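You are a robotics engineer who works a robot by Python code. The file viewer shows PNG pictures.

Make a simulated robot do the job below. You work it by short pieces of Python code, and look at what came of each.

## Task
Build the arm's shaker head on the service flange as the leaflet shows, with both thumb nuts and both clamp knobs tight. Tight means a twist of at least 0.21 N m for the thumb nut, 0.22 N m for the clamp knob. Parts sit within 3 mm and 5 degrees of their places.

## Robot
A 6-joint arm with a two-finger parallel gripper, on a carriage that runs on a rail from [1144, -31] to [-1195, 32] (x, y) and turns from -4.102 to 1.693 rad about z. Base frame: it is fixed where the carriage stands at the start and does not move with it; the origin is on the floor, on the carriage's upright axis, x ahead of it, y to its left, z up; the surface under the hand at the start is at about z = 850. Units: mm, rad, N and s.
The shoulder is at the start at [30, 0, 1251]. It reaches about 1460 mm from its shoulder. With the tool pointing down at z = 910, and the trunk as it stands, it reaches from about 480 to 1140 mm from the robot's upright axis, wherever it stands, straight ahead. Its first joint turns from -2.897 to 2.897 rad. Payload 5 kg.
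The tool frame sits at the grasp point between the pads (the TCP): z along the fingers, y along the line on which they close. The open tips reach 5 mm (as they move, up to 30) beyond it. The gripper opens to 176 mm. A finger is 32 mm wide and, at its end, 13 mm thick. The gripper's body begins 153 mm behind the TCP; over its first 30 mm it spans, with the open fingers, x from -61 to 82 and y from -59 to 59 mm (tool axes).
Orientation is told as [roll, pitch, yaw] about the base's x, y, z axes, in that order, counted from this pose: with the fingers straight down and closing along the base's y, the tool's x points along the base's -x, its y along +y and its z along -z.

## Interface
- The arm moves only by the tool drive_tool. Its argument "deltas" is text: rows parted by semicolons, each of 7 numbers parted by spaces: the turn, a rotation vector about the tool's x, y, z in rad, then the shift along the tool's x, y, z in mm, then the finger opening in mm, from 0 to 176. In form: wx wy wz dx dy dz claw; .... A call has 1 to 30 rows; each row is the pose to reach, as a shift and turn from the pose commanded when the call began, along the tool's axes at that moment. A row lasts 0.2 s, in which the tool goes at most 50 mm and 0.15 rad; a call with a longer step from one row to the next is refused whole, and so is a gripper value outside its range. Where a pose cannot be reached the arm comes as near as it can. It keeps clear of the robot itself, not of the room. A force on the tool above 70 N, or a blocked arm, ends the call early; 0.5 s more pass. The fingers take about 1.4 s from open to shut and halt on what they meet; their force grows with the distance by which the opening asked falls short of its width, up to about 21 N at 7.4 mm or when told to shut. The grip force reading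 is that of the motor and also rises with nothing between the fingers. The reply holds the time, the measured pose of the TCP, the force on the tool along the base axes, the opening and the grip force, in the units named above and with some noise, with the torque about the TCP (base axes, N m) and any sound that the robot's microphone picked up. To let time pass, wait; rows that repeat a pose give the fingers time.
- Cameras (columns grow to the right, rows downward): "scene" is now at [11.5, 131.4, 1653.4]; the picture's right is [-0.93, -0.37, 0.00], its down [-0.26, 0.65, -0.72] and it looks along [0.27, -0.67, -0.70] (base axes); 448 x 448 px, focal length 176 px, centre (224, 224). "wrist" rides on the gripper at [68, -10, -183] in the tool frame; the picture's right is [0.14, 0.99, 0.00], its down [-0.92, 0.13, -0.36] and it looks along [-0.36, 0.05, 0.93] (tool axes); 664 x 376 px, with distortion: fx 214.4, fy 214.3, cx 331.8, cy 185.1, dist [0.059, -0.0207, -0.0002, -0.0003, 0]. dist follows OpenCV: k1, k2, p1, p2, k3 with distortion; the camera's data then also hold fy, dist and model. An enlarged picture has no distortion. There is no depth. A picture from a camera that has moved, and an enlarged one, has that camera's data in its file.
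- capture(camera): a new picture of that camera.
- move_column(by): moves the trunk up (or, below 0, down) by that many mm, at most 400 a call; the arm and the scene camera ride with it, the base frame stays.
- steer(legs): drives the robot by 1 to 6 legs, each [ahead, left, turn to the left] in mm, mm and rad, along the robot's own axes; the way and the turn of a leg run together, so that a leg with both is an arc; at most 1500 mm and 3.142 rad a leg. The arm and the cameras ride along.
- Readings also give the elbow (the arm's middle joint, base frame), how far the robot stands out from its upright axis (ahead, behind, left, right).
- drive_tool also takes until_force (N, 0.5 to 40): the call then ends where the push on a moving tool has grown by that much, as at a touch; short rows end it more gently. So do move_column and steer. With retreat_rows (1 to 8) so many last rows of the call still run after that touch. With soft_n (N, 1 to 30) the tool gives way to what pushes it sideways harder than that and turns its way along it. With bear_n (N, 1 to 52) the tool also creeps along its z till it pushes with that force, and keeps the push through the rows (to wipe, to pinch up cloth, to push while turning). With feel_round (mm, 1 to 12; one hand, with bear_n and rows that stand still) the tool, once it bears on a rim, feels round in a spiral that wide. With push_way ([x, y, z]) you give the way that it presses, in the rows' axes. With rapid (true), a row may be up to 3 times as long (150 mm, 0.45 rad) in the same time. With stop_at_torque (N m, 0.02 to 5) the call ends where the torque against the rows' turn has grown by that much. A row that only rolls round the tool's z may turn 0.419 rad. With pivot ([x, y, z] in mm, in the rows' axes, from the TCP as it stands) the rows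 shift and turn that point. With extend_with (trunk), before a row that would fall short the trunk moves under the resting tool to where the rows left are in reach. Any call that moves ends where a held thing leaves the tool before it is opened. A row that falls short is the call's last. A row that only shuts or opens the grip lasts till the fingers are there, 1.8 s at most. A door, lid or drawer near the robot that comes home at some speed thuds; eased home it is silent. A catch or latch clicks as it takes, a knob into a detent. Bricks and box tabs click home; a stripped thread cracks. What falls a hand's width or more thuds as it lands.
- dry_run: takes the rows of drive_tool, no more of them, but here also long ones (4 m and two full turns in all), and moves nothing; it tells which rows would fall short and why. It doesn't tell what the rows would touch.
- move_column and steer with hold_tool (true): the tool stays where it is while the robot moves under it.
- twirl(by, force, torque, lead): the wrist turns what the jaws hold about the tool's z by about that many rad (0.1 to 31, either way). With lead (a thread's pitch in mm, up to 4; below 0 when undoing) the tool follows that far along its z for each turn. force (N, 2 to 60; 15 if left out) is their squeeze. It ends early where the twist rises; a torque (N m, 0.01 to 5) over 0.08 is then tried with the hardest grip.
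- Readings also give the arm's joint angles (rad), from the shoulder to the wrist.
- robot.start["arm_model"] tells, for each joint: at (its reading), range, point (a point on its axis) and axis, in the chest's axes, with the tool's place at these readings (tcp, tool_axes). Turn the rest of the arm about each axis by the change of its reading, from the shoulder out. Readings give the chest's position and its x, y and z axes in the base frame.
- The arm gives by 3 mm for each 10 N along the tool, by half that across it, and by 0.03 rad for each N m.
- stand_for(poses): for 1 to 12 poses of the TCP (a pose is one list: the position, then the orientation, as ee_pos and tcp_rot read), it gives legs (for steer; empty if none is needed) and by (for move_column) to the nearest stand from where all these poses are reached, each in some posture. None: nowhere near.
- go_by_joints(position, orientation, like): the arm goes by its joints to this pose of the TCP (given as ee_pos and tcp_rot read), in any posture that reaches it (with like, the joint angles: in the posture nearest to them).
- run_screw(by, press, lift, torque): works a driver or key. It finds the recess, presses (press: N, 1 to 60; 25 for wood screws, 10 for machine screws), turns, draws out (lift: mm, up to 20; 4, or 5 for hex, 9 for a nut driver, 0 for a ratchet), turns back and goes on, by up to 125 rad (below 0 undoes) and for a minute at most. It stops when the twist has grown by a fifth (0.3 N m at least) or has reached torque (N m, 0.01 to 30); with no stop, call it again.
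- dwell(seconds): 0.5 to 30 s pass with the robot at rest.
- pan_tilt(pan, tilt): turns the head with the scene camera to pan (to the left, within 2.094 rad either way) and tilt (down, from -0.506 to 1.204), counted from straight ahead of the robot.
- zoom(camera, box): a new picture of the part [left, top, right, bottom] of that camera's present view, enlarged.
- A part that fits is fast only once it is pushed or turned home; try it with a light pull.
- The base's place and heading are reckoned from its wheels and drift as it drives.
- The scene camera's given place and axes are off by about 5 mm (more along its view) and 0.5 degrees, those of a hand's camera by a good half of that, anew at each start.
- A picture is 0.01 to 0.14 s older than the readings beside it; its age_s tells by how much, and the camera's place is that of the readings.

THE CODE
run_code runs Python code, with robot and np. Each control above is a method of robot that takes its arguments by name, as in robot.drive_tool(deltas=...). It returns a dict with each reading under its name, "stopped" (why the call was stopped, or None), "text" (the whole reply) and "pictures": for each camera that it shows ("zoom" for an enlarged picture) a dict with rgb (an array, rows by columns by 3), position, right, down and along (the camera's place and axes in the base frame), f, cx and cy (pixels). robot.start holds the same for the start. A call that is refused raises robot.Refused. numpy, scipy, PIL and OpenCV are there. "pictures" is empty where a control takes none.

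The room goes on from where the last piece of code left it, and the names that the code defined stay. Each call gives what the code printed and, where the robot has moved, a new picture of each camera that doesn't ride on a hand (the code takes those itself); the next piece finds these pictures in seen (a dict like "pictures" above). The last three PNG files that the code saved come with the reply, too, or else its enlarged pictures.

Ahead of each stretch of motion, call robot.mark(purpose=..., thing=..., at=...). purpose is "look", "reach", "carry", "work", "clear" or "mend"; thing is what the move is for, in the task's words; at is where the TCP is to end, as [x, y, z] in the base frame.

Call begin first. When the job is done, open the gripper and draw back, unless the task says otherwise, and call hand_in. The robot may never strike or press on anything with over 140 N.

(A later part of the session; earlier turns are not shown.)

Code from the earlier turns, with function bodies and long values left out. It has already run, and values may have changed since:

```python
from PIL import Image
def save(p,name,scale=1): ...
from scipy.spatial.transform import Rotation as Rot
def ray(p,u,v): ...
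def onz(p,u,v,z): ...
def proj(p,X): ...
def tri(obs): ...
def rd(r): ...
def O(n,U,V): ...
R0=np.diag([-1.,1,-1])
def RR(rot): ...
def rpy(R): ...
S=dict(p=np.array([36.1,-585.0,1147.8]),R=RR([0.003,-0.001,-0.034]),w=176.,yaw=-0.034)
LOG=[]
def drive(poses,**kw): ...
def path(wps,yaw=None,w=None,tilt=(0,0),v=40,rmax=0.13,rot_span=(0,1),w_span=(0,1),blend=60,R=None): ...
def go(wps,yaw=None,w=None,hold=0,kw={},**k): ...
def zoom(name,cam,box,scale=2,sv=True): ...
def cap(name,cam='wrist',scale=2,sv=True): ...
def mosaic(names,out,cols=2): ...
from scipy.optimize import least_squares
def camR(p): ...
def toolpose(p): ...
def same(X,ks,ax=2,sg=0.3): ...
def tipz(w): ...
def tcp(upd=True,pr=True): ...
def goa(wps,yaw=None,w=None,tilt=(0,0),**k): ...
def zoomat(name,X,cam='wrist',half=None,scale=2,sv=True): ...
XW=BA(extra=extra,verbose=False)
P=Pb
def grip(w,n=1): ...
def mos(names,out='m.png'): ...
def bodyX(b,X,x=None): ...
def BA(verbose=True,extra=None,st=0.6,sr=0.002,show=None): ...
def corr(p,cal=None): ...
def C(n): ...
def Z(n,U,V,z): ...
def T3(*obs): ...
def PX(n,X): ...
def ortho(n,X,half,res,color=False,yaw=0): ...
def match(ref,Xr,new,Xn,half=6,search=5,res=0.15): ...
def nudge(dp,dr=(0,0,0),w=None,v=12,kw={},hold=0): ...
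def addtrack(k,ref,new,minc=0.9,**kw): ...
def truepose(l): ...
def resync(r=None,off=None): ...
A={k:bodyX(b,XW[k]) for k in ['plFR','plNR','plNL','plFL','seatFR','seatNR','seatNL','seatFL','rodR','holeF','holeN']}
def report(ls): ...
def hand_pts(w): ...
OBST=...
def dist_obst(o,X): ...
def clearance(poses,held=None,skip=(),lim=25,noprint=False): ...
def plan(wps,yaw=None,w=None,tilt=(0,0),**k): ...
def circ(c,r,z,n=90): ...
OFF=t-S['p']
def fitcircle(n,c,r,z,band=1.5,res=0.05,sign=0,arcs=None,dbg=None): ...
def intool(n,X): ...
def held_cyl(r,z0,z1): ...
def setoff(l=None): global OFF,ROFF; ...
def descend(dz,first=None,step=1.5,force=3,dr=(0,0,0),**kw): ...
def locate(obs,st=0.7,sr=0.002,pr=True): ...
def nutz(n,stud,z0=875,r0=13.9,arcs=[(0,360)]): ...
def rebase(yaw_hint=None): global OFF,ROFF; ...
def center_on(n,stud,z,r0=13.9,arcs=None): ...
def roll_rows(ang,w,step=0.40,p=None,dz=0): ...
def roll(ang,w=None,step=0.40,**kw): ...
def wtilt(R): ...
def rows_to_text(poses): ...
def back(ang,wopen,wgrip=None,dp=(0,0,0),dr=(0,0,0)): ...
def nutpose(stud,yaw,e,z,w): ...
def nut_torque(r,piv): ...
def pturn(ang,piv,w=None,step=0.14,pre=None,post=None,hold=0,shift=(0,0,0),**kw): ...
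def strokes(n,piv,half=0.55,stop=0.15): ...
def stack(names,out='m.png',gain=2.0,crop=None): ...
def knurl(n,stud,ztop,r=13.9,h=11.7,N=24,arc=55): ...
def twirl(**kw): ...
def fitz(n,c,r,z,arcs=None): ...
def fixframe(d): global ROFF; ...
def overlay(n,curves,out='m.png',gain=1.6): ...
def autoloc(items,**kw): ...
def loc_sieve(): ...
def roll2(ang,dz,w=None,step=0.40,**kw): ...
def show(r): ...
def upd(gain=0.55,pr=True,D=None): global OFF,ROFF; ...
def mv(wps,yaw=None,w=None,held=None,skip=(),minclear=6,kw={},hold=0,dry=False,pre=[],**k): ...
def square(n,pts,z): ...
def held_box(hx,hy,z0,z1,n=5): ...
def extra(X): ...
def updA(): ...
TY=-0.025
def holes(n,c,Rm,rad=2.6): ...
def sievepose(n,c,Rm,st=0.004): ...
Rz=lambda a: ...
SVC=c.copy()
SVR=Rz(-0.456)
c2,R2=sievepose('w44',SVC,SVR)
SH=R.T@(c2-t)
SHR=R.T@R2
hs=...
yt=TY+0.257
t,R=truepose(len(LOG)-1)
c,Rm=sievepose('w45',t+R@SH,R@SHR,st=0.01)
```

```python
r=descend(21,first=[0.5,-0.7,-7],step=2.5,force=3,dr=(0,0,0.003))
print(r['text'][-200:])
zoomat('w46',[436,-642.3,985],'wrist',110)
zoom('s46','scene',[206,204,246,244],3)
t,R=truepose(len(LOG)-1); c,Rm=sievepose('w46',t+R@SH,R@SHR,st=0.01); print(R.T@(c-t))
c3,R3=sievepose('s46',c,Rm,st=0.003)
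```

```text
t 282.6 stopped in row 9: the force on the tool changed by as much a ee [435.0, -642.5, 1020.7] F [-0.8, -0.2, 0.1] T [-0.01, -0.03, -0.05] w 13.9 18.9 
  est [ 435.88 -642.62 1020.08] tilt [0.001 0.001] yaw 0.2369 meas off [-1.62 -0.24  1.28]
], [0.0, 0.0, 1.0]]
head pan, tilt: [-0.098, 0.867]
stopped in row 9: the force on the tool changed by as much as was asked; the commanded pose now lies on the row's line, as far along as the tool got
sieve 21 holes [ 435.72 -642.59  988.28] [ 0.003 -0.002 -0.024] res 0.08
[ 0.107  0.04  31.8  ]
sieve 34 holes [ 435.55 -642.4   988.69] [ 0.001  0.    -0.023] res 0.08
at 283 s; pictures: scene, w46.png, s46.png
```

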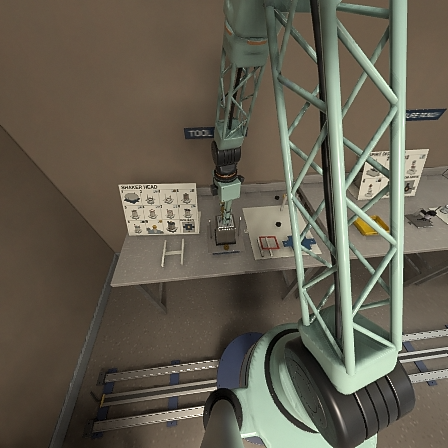

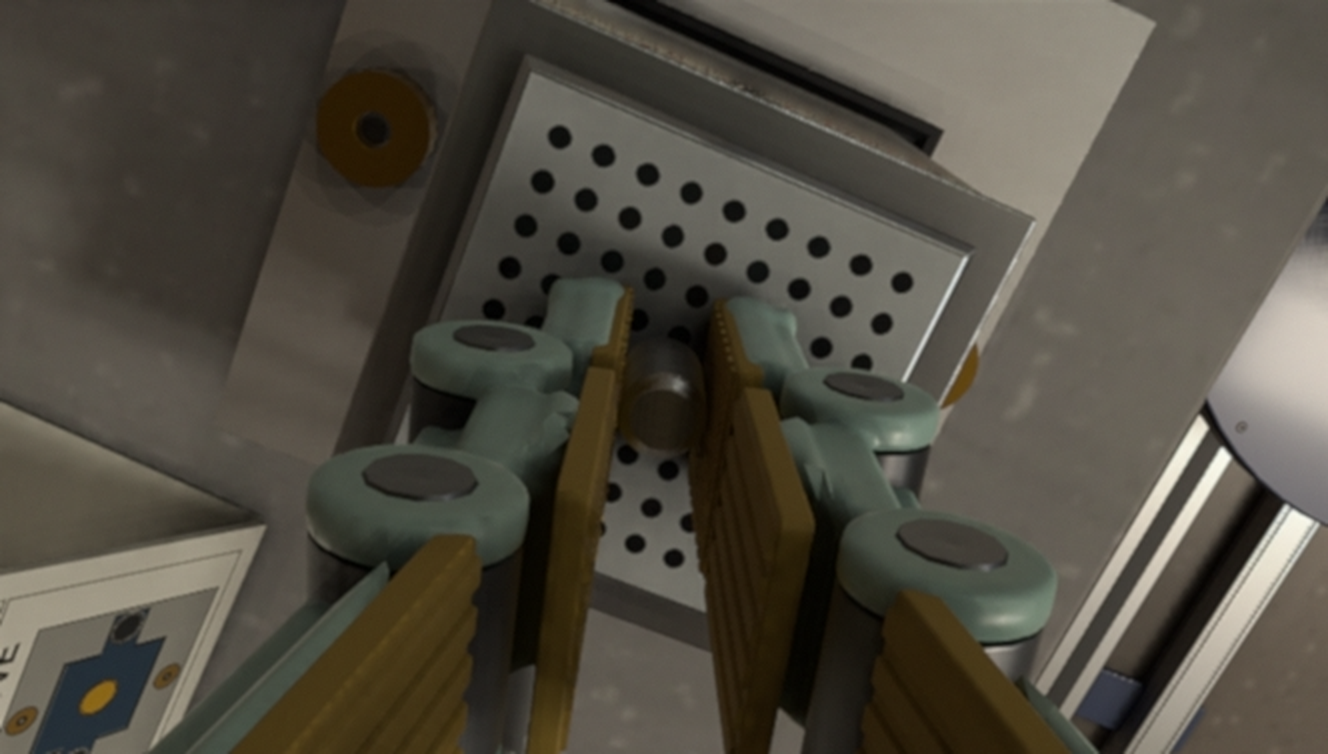

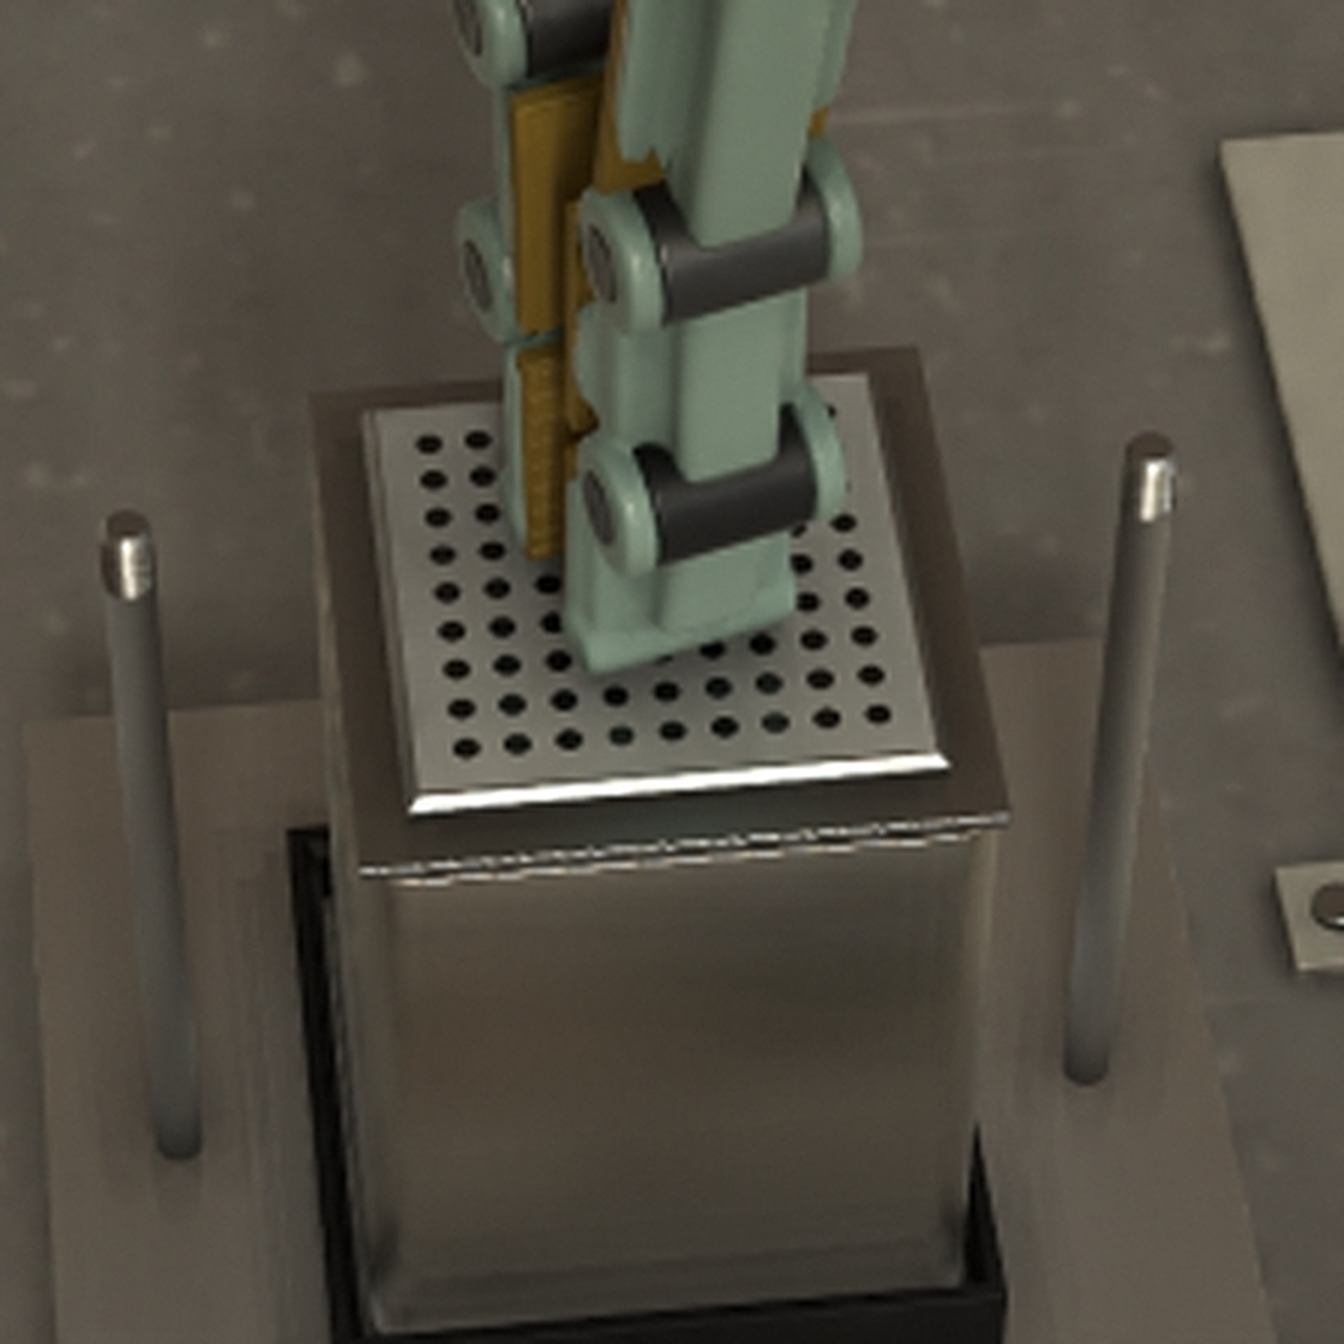

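```python
print(S['p']+OFF)
r=descend(5,first=[0.4,0.1,-0.5],step=0.8,force=5)
zoom('s47','scene',[206,204,246,244],3)
zoomat('w47',[436,-642.3,985],'wrist',110,sv=False)
t,R=truepose(len(LOG)-1); c,Rm=sievepose('w47',t+R@SH,R@SHR,st=0.01); print(R.T@(c-t))
c3,R3=sievepose('s47',c,Rm,st=0.003)
```

```text
[ 435.879 -642.621 1020.083]
t 284.1 stopped in row 5: the force on the tool changed by as much a ee [435.0, -642.5, 1020.7] F [0.1, 0.2, -0.8] T [0.01, 0.0, -0.01] w 13.9 18.8 
  est [ 435.79 -642.73 1020.1 ] tilt [0.001 0.002] yaw 0.2377 meas off [-2.02 -0.34  1.26]
sieve 22 holes [ 435.62 -642.68  988.31] [ 0.003 -0.002 -0.023] res 0.08
[ 0.111  0.037 31.789]
sieve 33 holes [ 435.5  -642.65  988.49] [ 0.001 -0.    -0.023] res 0.07
at 284 s; pictures: scene, s47.png
```

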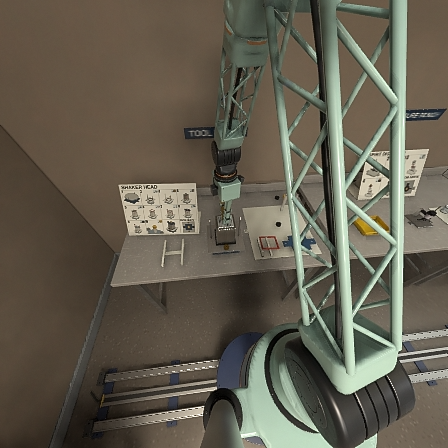

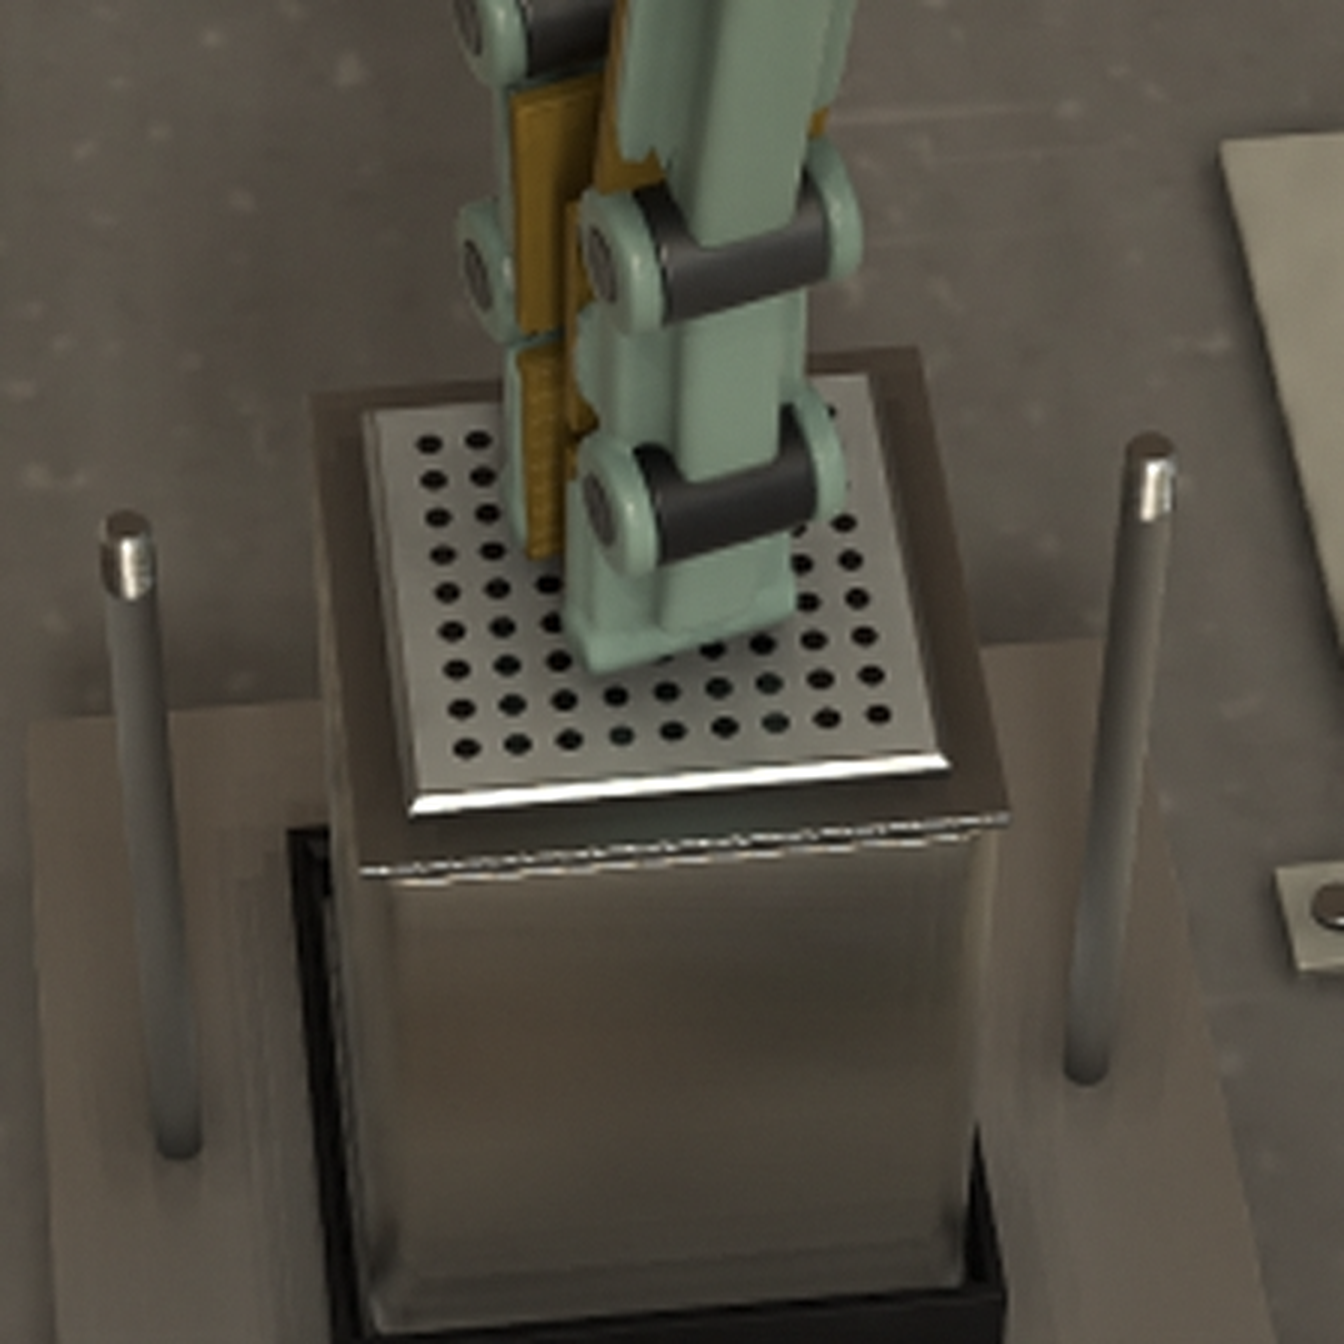

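```python
def stack(name,cam,box,n=6,scale=3):
    acc=0
    for i in range(n):
        z=zoom(name,cam,box,scale,sv=False); acc=acc+np.asarray(z['rgb']).astype(float)
    z['rgb']=(acc/n).round().astype(np.uint8); save(z,name+'.png',scale); return z
stack('s47a','scene',[214,223,222,231]); stack('s47b','scene',[231,223,239,231])
a=Image.open('s45.png').crop((320,730,480,890)).resize((640,640),Image.BICUBIC); b=Image.open('s45.png').crop((890,690,1050,850)).resize((640,640),Image.BICUBIC)
c_=Image.open('s47.png').crop((320,780,480,940)).resize((640,640),Image.BICUBIC); d=Image.open('s47.png').crop((890,740,1050,900)).resize((640,640),Image.BICUBIC)
m=Image.new('RGB',(1280,1280)); m.paste(a,(0,0)); m.paste(b,(640,0)); m.paste(c_,(0,640)); m.paste(d,(640,640)); m=Image.fromarray(np.clip(np.asarray(m)*1.7,0,255).astype(np.uint8)); m.save('m.png')
for z in (982,983,984,985): print(z,square('s47',[(330,392),(900,348),(925,380),(1003,790),(990,816),(380,869),(358,850),(311,420)],z))
```

```text
982 (array([ 435.409, -644.048,  982.   ]), -0.0228, 95.42, 95.09, array([-0.002, -0.005,  0.003,  0.004]))
983 (array([ 435.535, -643.183,  983.   ]), -0.0228, 95.28, 94.95, array([-0.002, -0.005,  0.003,  0.004]))
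984 (array([ 435.66 , -642.318,  984.   ]), -0.0228, 95.14, 94.81, array([-0.002, -0.005,  0.003,  0.004]))
985 (array([ 435.785, -641.453,  985.   ]), -0.0228, 94.99, 94.67, array([-0.002, -0.005,  0.003,  0.004]))
at 284 s; pictures: s47a.png, s47b.png, m.png
```

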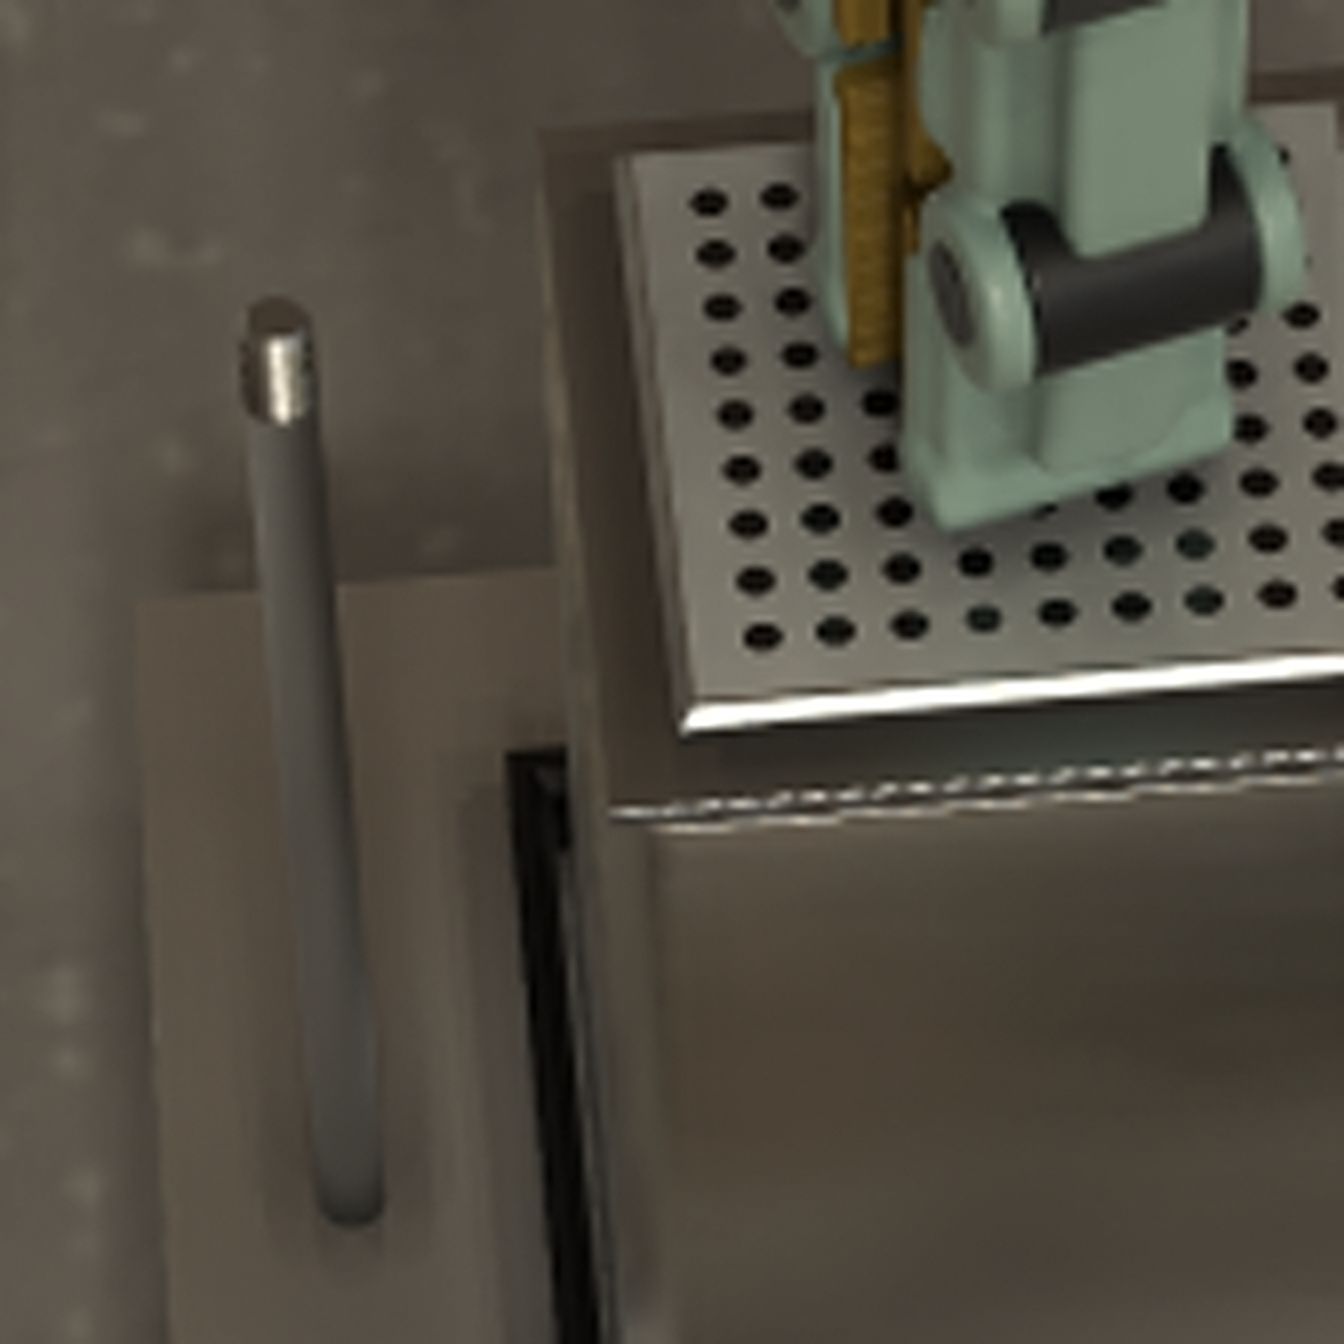

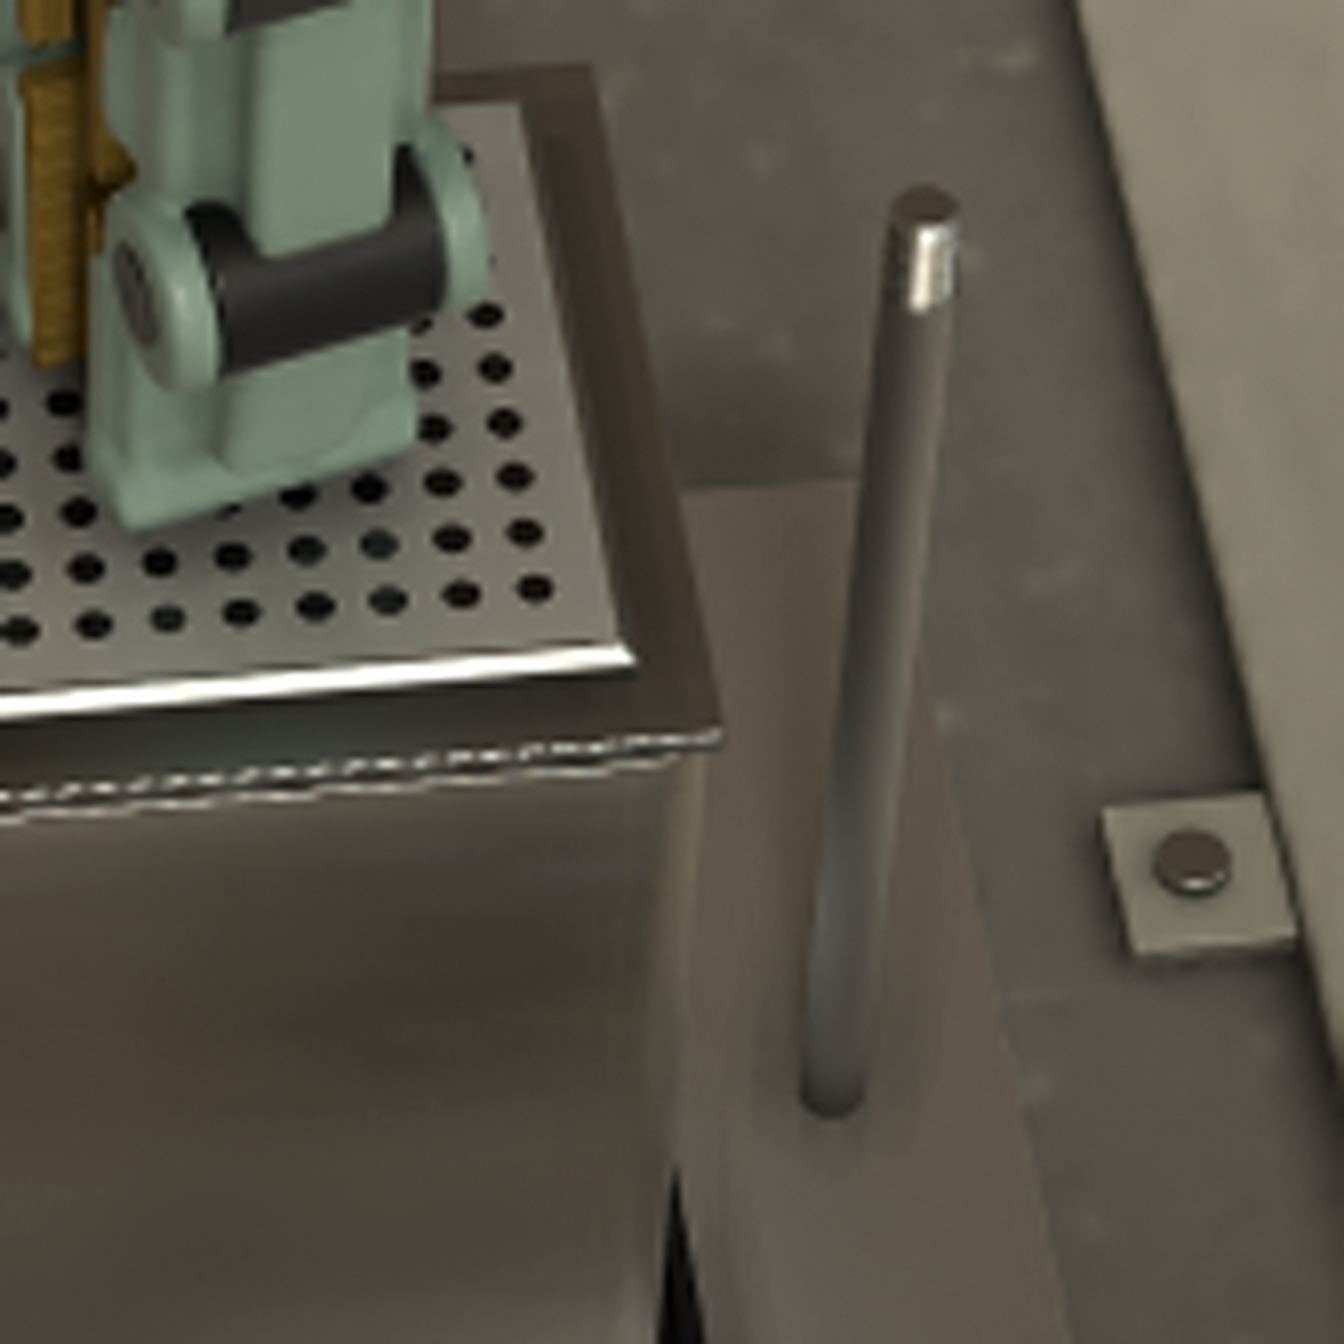

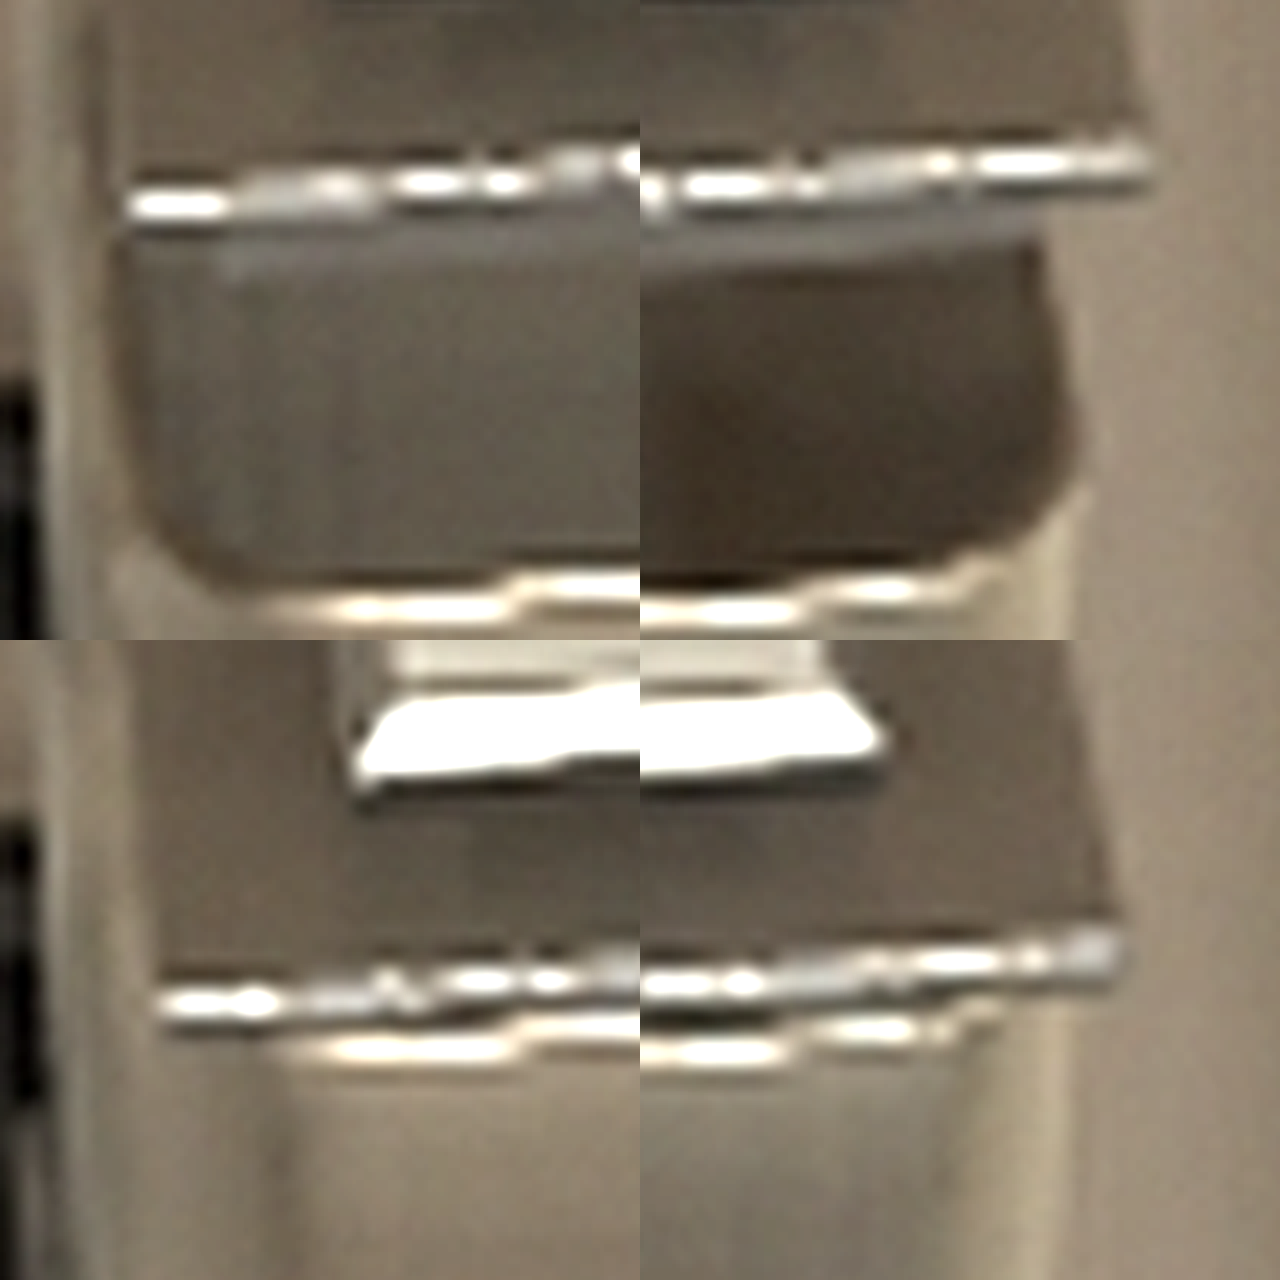

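```python
GC=np.mean([XW[k] for k in ('g1','g2','g3','g4')],0); print(GC)
zoomat('s47g',GC,'scene',17,3)
cap('w47f')
zoomat('w47g',GC,'wrist',75)
```

```text
[ 186.782 -599.566  815.61 ]
at 284 s; pictures: s47g.png, w47f.png, w47g.png
```

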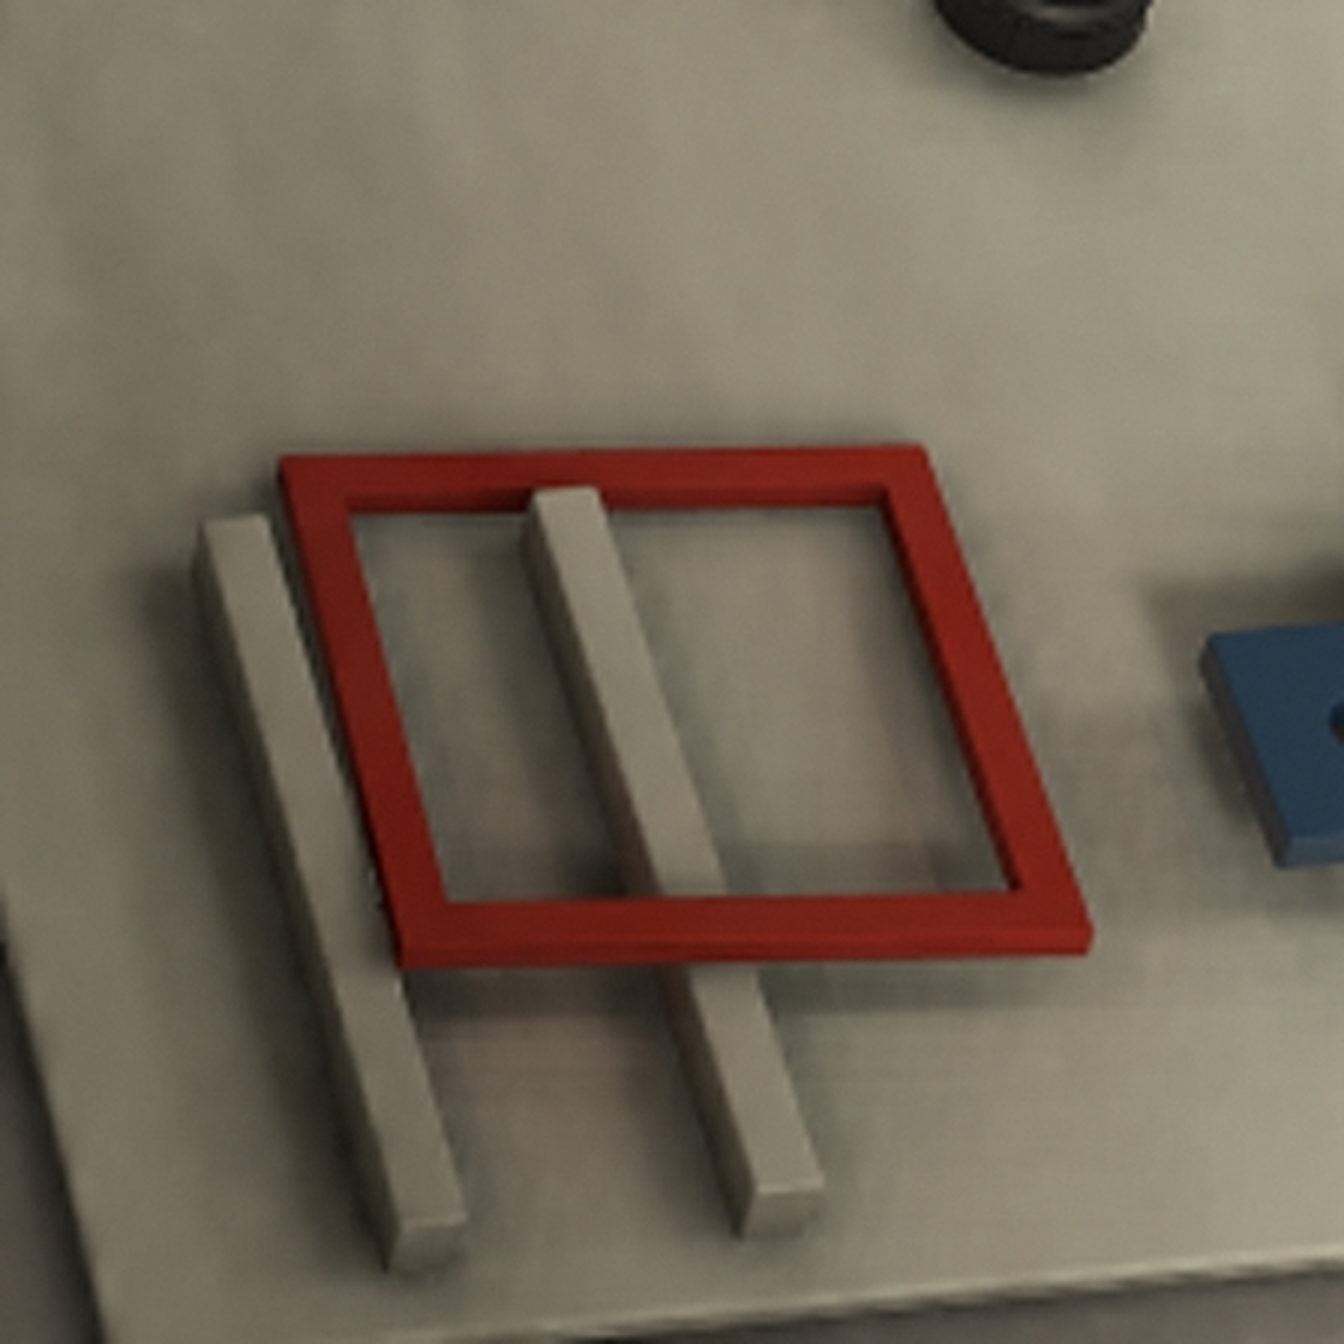

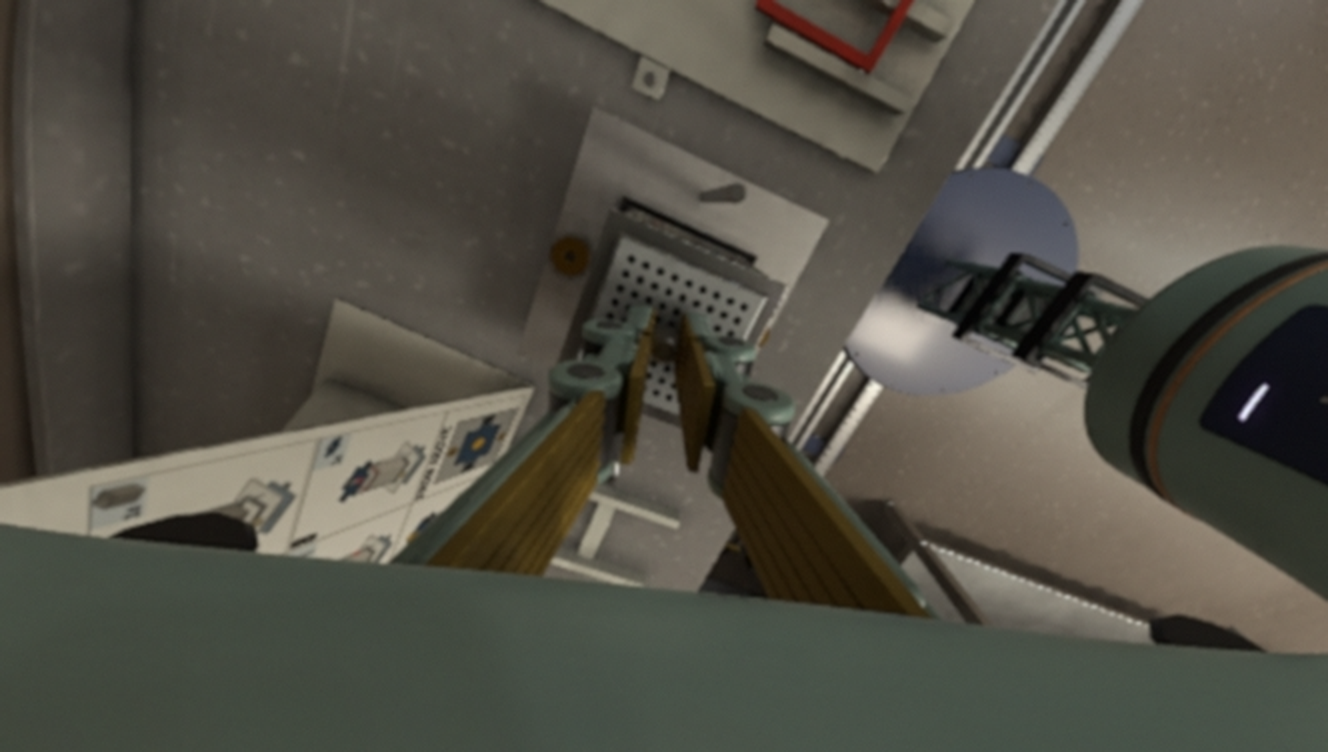

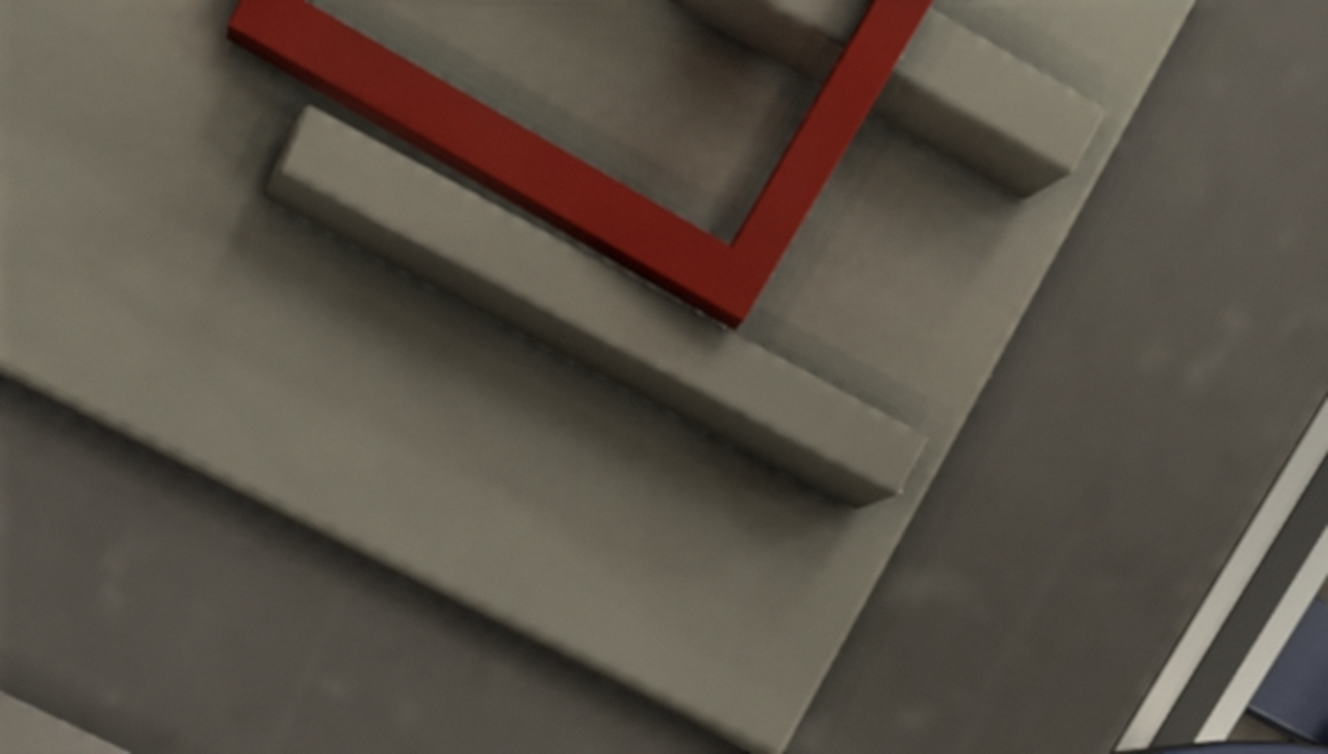

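```python
def fitbody(obs,c,Rm,pars={},sp={},pr=True,st=0.05,sz=50):
    """obs: (fn(pars)->body point, pic,U,V)"""
    ks=list(pars); x0=np.r_[np.zeros(6),[pars[k] for k in ks]]
    def res(x):
        p=dict(zip(ks,x[6:])); Rx=Rot.from_rotvec(x[3:6]).as_matrix()@Rm
        return np.r_[np.concatenate([(proj(C(n),c+x[:3]+Rx@np.array(f(p),float))[0]*P[n]['scale']-[U,V])/1.5 for f,n,U,V in obs]),x[3:5]/st,x[2]/sz,[(p[k]-pars[k])/sp.get(k,3) for k in ks]]
    s=least_squares(res,x0,x_scale=[1,1,1,.01,.01,.01]+[1]*len(ks)); x=s.x
    c=c+x[:3]; Rm=Rot.from_rotvec(x[3:6]).as_matrix()@Rm; p={k:round(float(v),2) for k,v in zip(ks,x[6:])}
    if pr: print(c.round(2),Rot.from_matrix(Rm).as_euler('xyz').round(4),p,'res',(s.fun[:2*len(obs)]*1.5).round(0))
    return c,Rm,p
go_=lambda sx,sy,b=0:(lambda p:(sx*p['o'],sy*p['o'],-b*p['t']))
gi_=lambda sx,sy,b=0:(lambda p:(sx*p['i'],sy*p['i'],-b*p['t']))
zoomat('w47a',XW['screwL'],'wrist',sv=False); zoomat('w47b',XW['board2'],'wrist',sv=False)
autoloc([('screwL','w5d','w47a'),('board2','w5e','w47b')])
gobs=[(go_(1,-1),'s47g',280,457),(go_(-1,-1),'s47g',925,445),(go_(-1,1),'s47g',1093,930),(go_(1,1),'s47g',402,941),(go_(-1,1,1),'s47g',1088,954),(go_(1,1,1),'s47g',402,969),
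 (gi_(1,-1),'s47g',348,496),(gi_(-1,-1),'s47g',888,486),(gi_(-1,1),'s47g',1022,891),(gi_(1,1),'s47g',445,903),(gi_(-1,-1,1),'s47g',881,507),
 (go_(1,-1),'w47g',230,26),(go_(1,1),'w47g',742,322),(gi_(1,1),'w47g',731,246)]
Gc,GR,gp=fitbody(gobs,GC,Rz(-0.105)@Rot.from_rotvec([0.17,0,0]).as_matrix(),dict(o=48.5,i=40.5,t=4.7))
for k,s in dict(g1=(1,-1),g2=(-1,-1),g3=(-1,1),g4=(1,1)).items(): print(k,(Gc+GR@[s[0]*gp['o'],s[1]*gp['o'],0]).round(1),XW[k].round(1))
print('rail',T3(('s47g',757,1186),('w47g',1073,171)),T3(('s47g',821,1181),('w47g',1104,113)))
for u in ((668,895),(724,893),(533,492),(598,488),(757,1186)): X=Z('s47g',*u,818); print(X.round(1),(GR.T@(X-Gc)).round(1))
print('ear',Z('s47g',1212,635,827.4),Z('s47g',1288,838,827.4))
```

```text
2 marks
located [ 435.78 -642.9  1020.03] [0.001 0.001 0.238] moved [-0.01 -0.18 -0.06] res [-0.   0.1 -0.  -0.2]
[ 186.68 -599.45  815.98] [ 0.164  0.009 -0.112] {'o': 48.61, 'i': 40.67, 't': 4.74} res [ 2.  2.  1.  1.  1.  1. -1.  4. -1. -0. -5. -1. -4. -1. -2. -2.  1. -1.  2. -1. -1.  0. -0. -3.  2. -2.  1. -1.]
g1 [ 229.6 -652.5  807.6] [ 230.1 -652.4  807.7]
g2 [ 133.  -641.7  808.5] [ 133.1 -642.1  807.3]
g3 [ 143.8 -546.4  824.4] [ 143.6 -546.9  824.1]
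g4 [ 240.4 -557.2  823.5] [ 240.3 -556.8  823.3]
rail (array([ 200.686, -516.411,  817.963]), [0.13, 0.13]) (array([ 191.853, -516.124,  817.646]), [0.37, 0.37])
[ 198.8 -563.7  818. ] [ 8.  36.7 -4. ]
[ 190.8 -563.   818. ] [-0.  36.5 -4. ]
[ 197.8 -634.6  818. ] [ 15.  -32.9   7.6]
[ 188.  -634.1  818. ] [  5.2 -33.5   7.6]
[ 200.6 -516.4  818. ] [  4.5  83.3 -11.7]
ear [ 111.46  -590.726  827.4  ] [ 112.845 -555.873  827.4  ]
at 284 s; pictures: 478_zoom.png, 480_zoom.png
```

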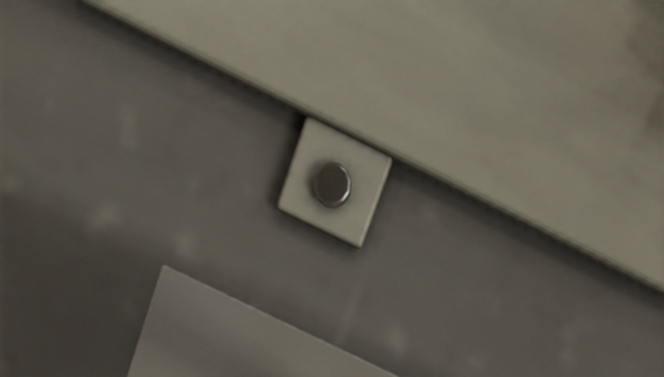

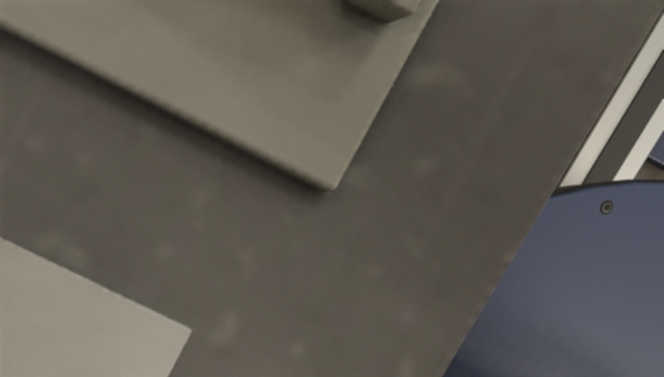

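```python
SVC=np.array([435.6,-642.5,988.4]); SVR=Rz(-0.023)
OBST['sieve']=('b',435.6,-642.5,48,48,TY,988.5); OBST['svk']=('c',435.6,-642.5,7,1010.7)
OBST['lid']=('b',20,-571,93,55,-0.03,828)
def toolR(Rb):  # hand frame for a body frame (yaw 0 relative)
    return Rb@R0
def split(Rb):
    y=Rot.from_matrix(Rb).as_euler('ZYX')[0]
    for i in range(4):
        t=Rot.from_matrix(Rb@Rz(y).T).as_rotvec(); y+=t[2]
    return y,t[:2]
gy,gt=split(GR); print(gy,gt)
n=GR[:,2]; Gp=Gc+GR@[-20.3,44.65,-3.3]+n*tipz(8); print(Gp)
t,R=truepose(len(LOG)-1)
robot.mark(purpose='clear',thing='sieve',at=[435.8,-642.9,1052])
pre=[(S['p'].copy(),S['R'].copy(),28.0)]
r=mv([[t[0],t[1],1050]],w=28,pre=pre,skip=('sieve','svk'),v=30)
robot.mark(purpose='reach',thing='gasket',at=list(Gp))
r=mv([[420,-630,1062],[300,-590,1050],Gp+n*110,Gp+n*20],yaw=gy,tilt=gt,w=20,rot_span=(0.2,0.85),skip=('svk',),hold=1)
zoomat('w48',Gc,'wrist',130)
zoomat('s48',Gc,'scene',17,3)
zoom('s48t','scene',[206,204,246,244],3)
```

```text
-0.1125785487004587 [ 0.164 -0.01 ]
[ 171.241 -557.539  848.357]
  rows 2 clear {'tube': (10.2, 0)}
t 285.4  ee [434.4, -643.8, 1048.9] F [-0.4, -1.3, -0.9] T [0.16, 0.06, -0.01] w 27.9 0.1 
  est [ 435.31 -643.48 1048.96] tilt [0.001 0.001] yaw 0.2387 meas off [-2.11 -1.23 -0.62]
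  rows 14 clear {'rodR': (16.7, 3), 'gasket': (11.2, 13)}
t 288.8  ee [172.6, -560.7, 871.3] F [0.0, -0.7, -0.4] T [0.0, 0.03, 0.04] w 19.5 0.1 
  est [ 172.51 -560.49  869.54] tilt [ 0.16  -0.011] yaw -0.1175 meas off [ 0.15 -0.38  2.05]
at 289 s; pictures: scene, w48.png, s48.png, s48t.png
```

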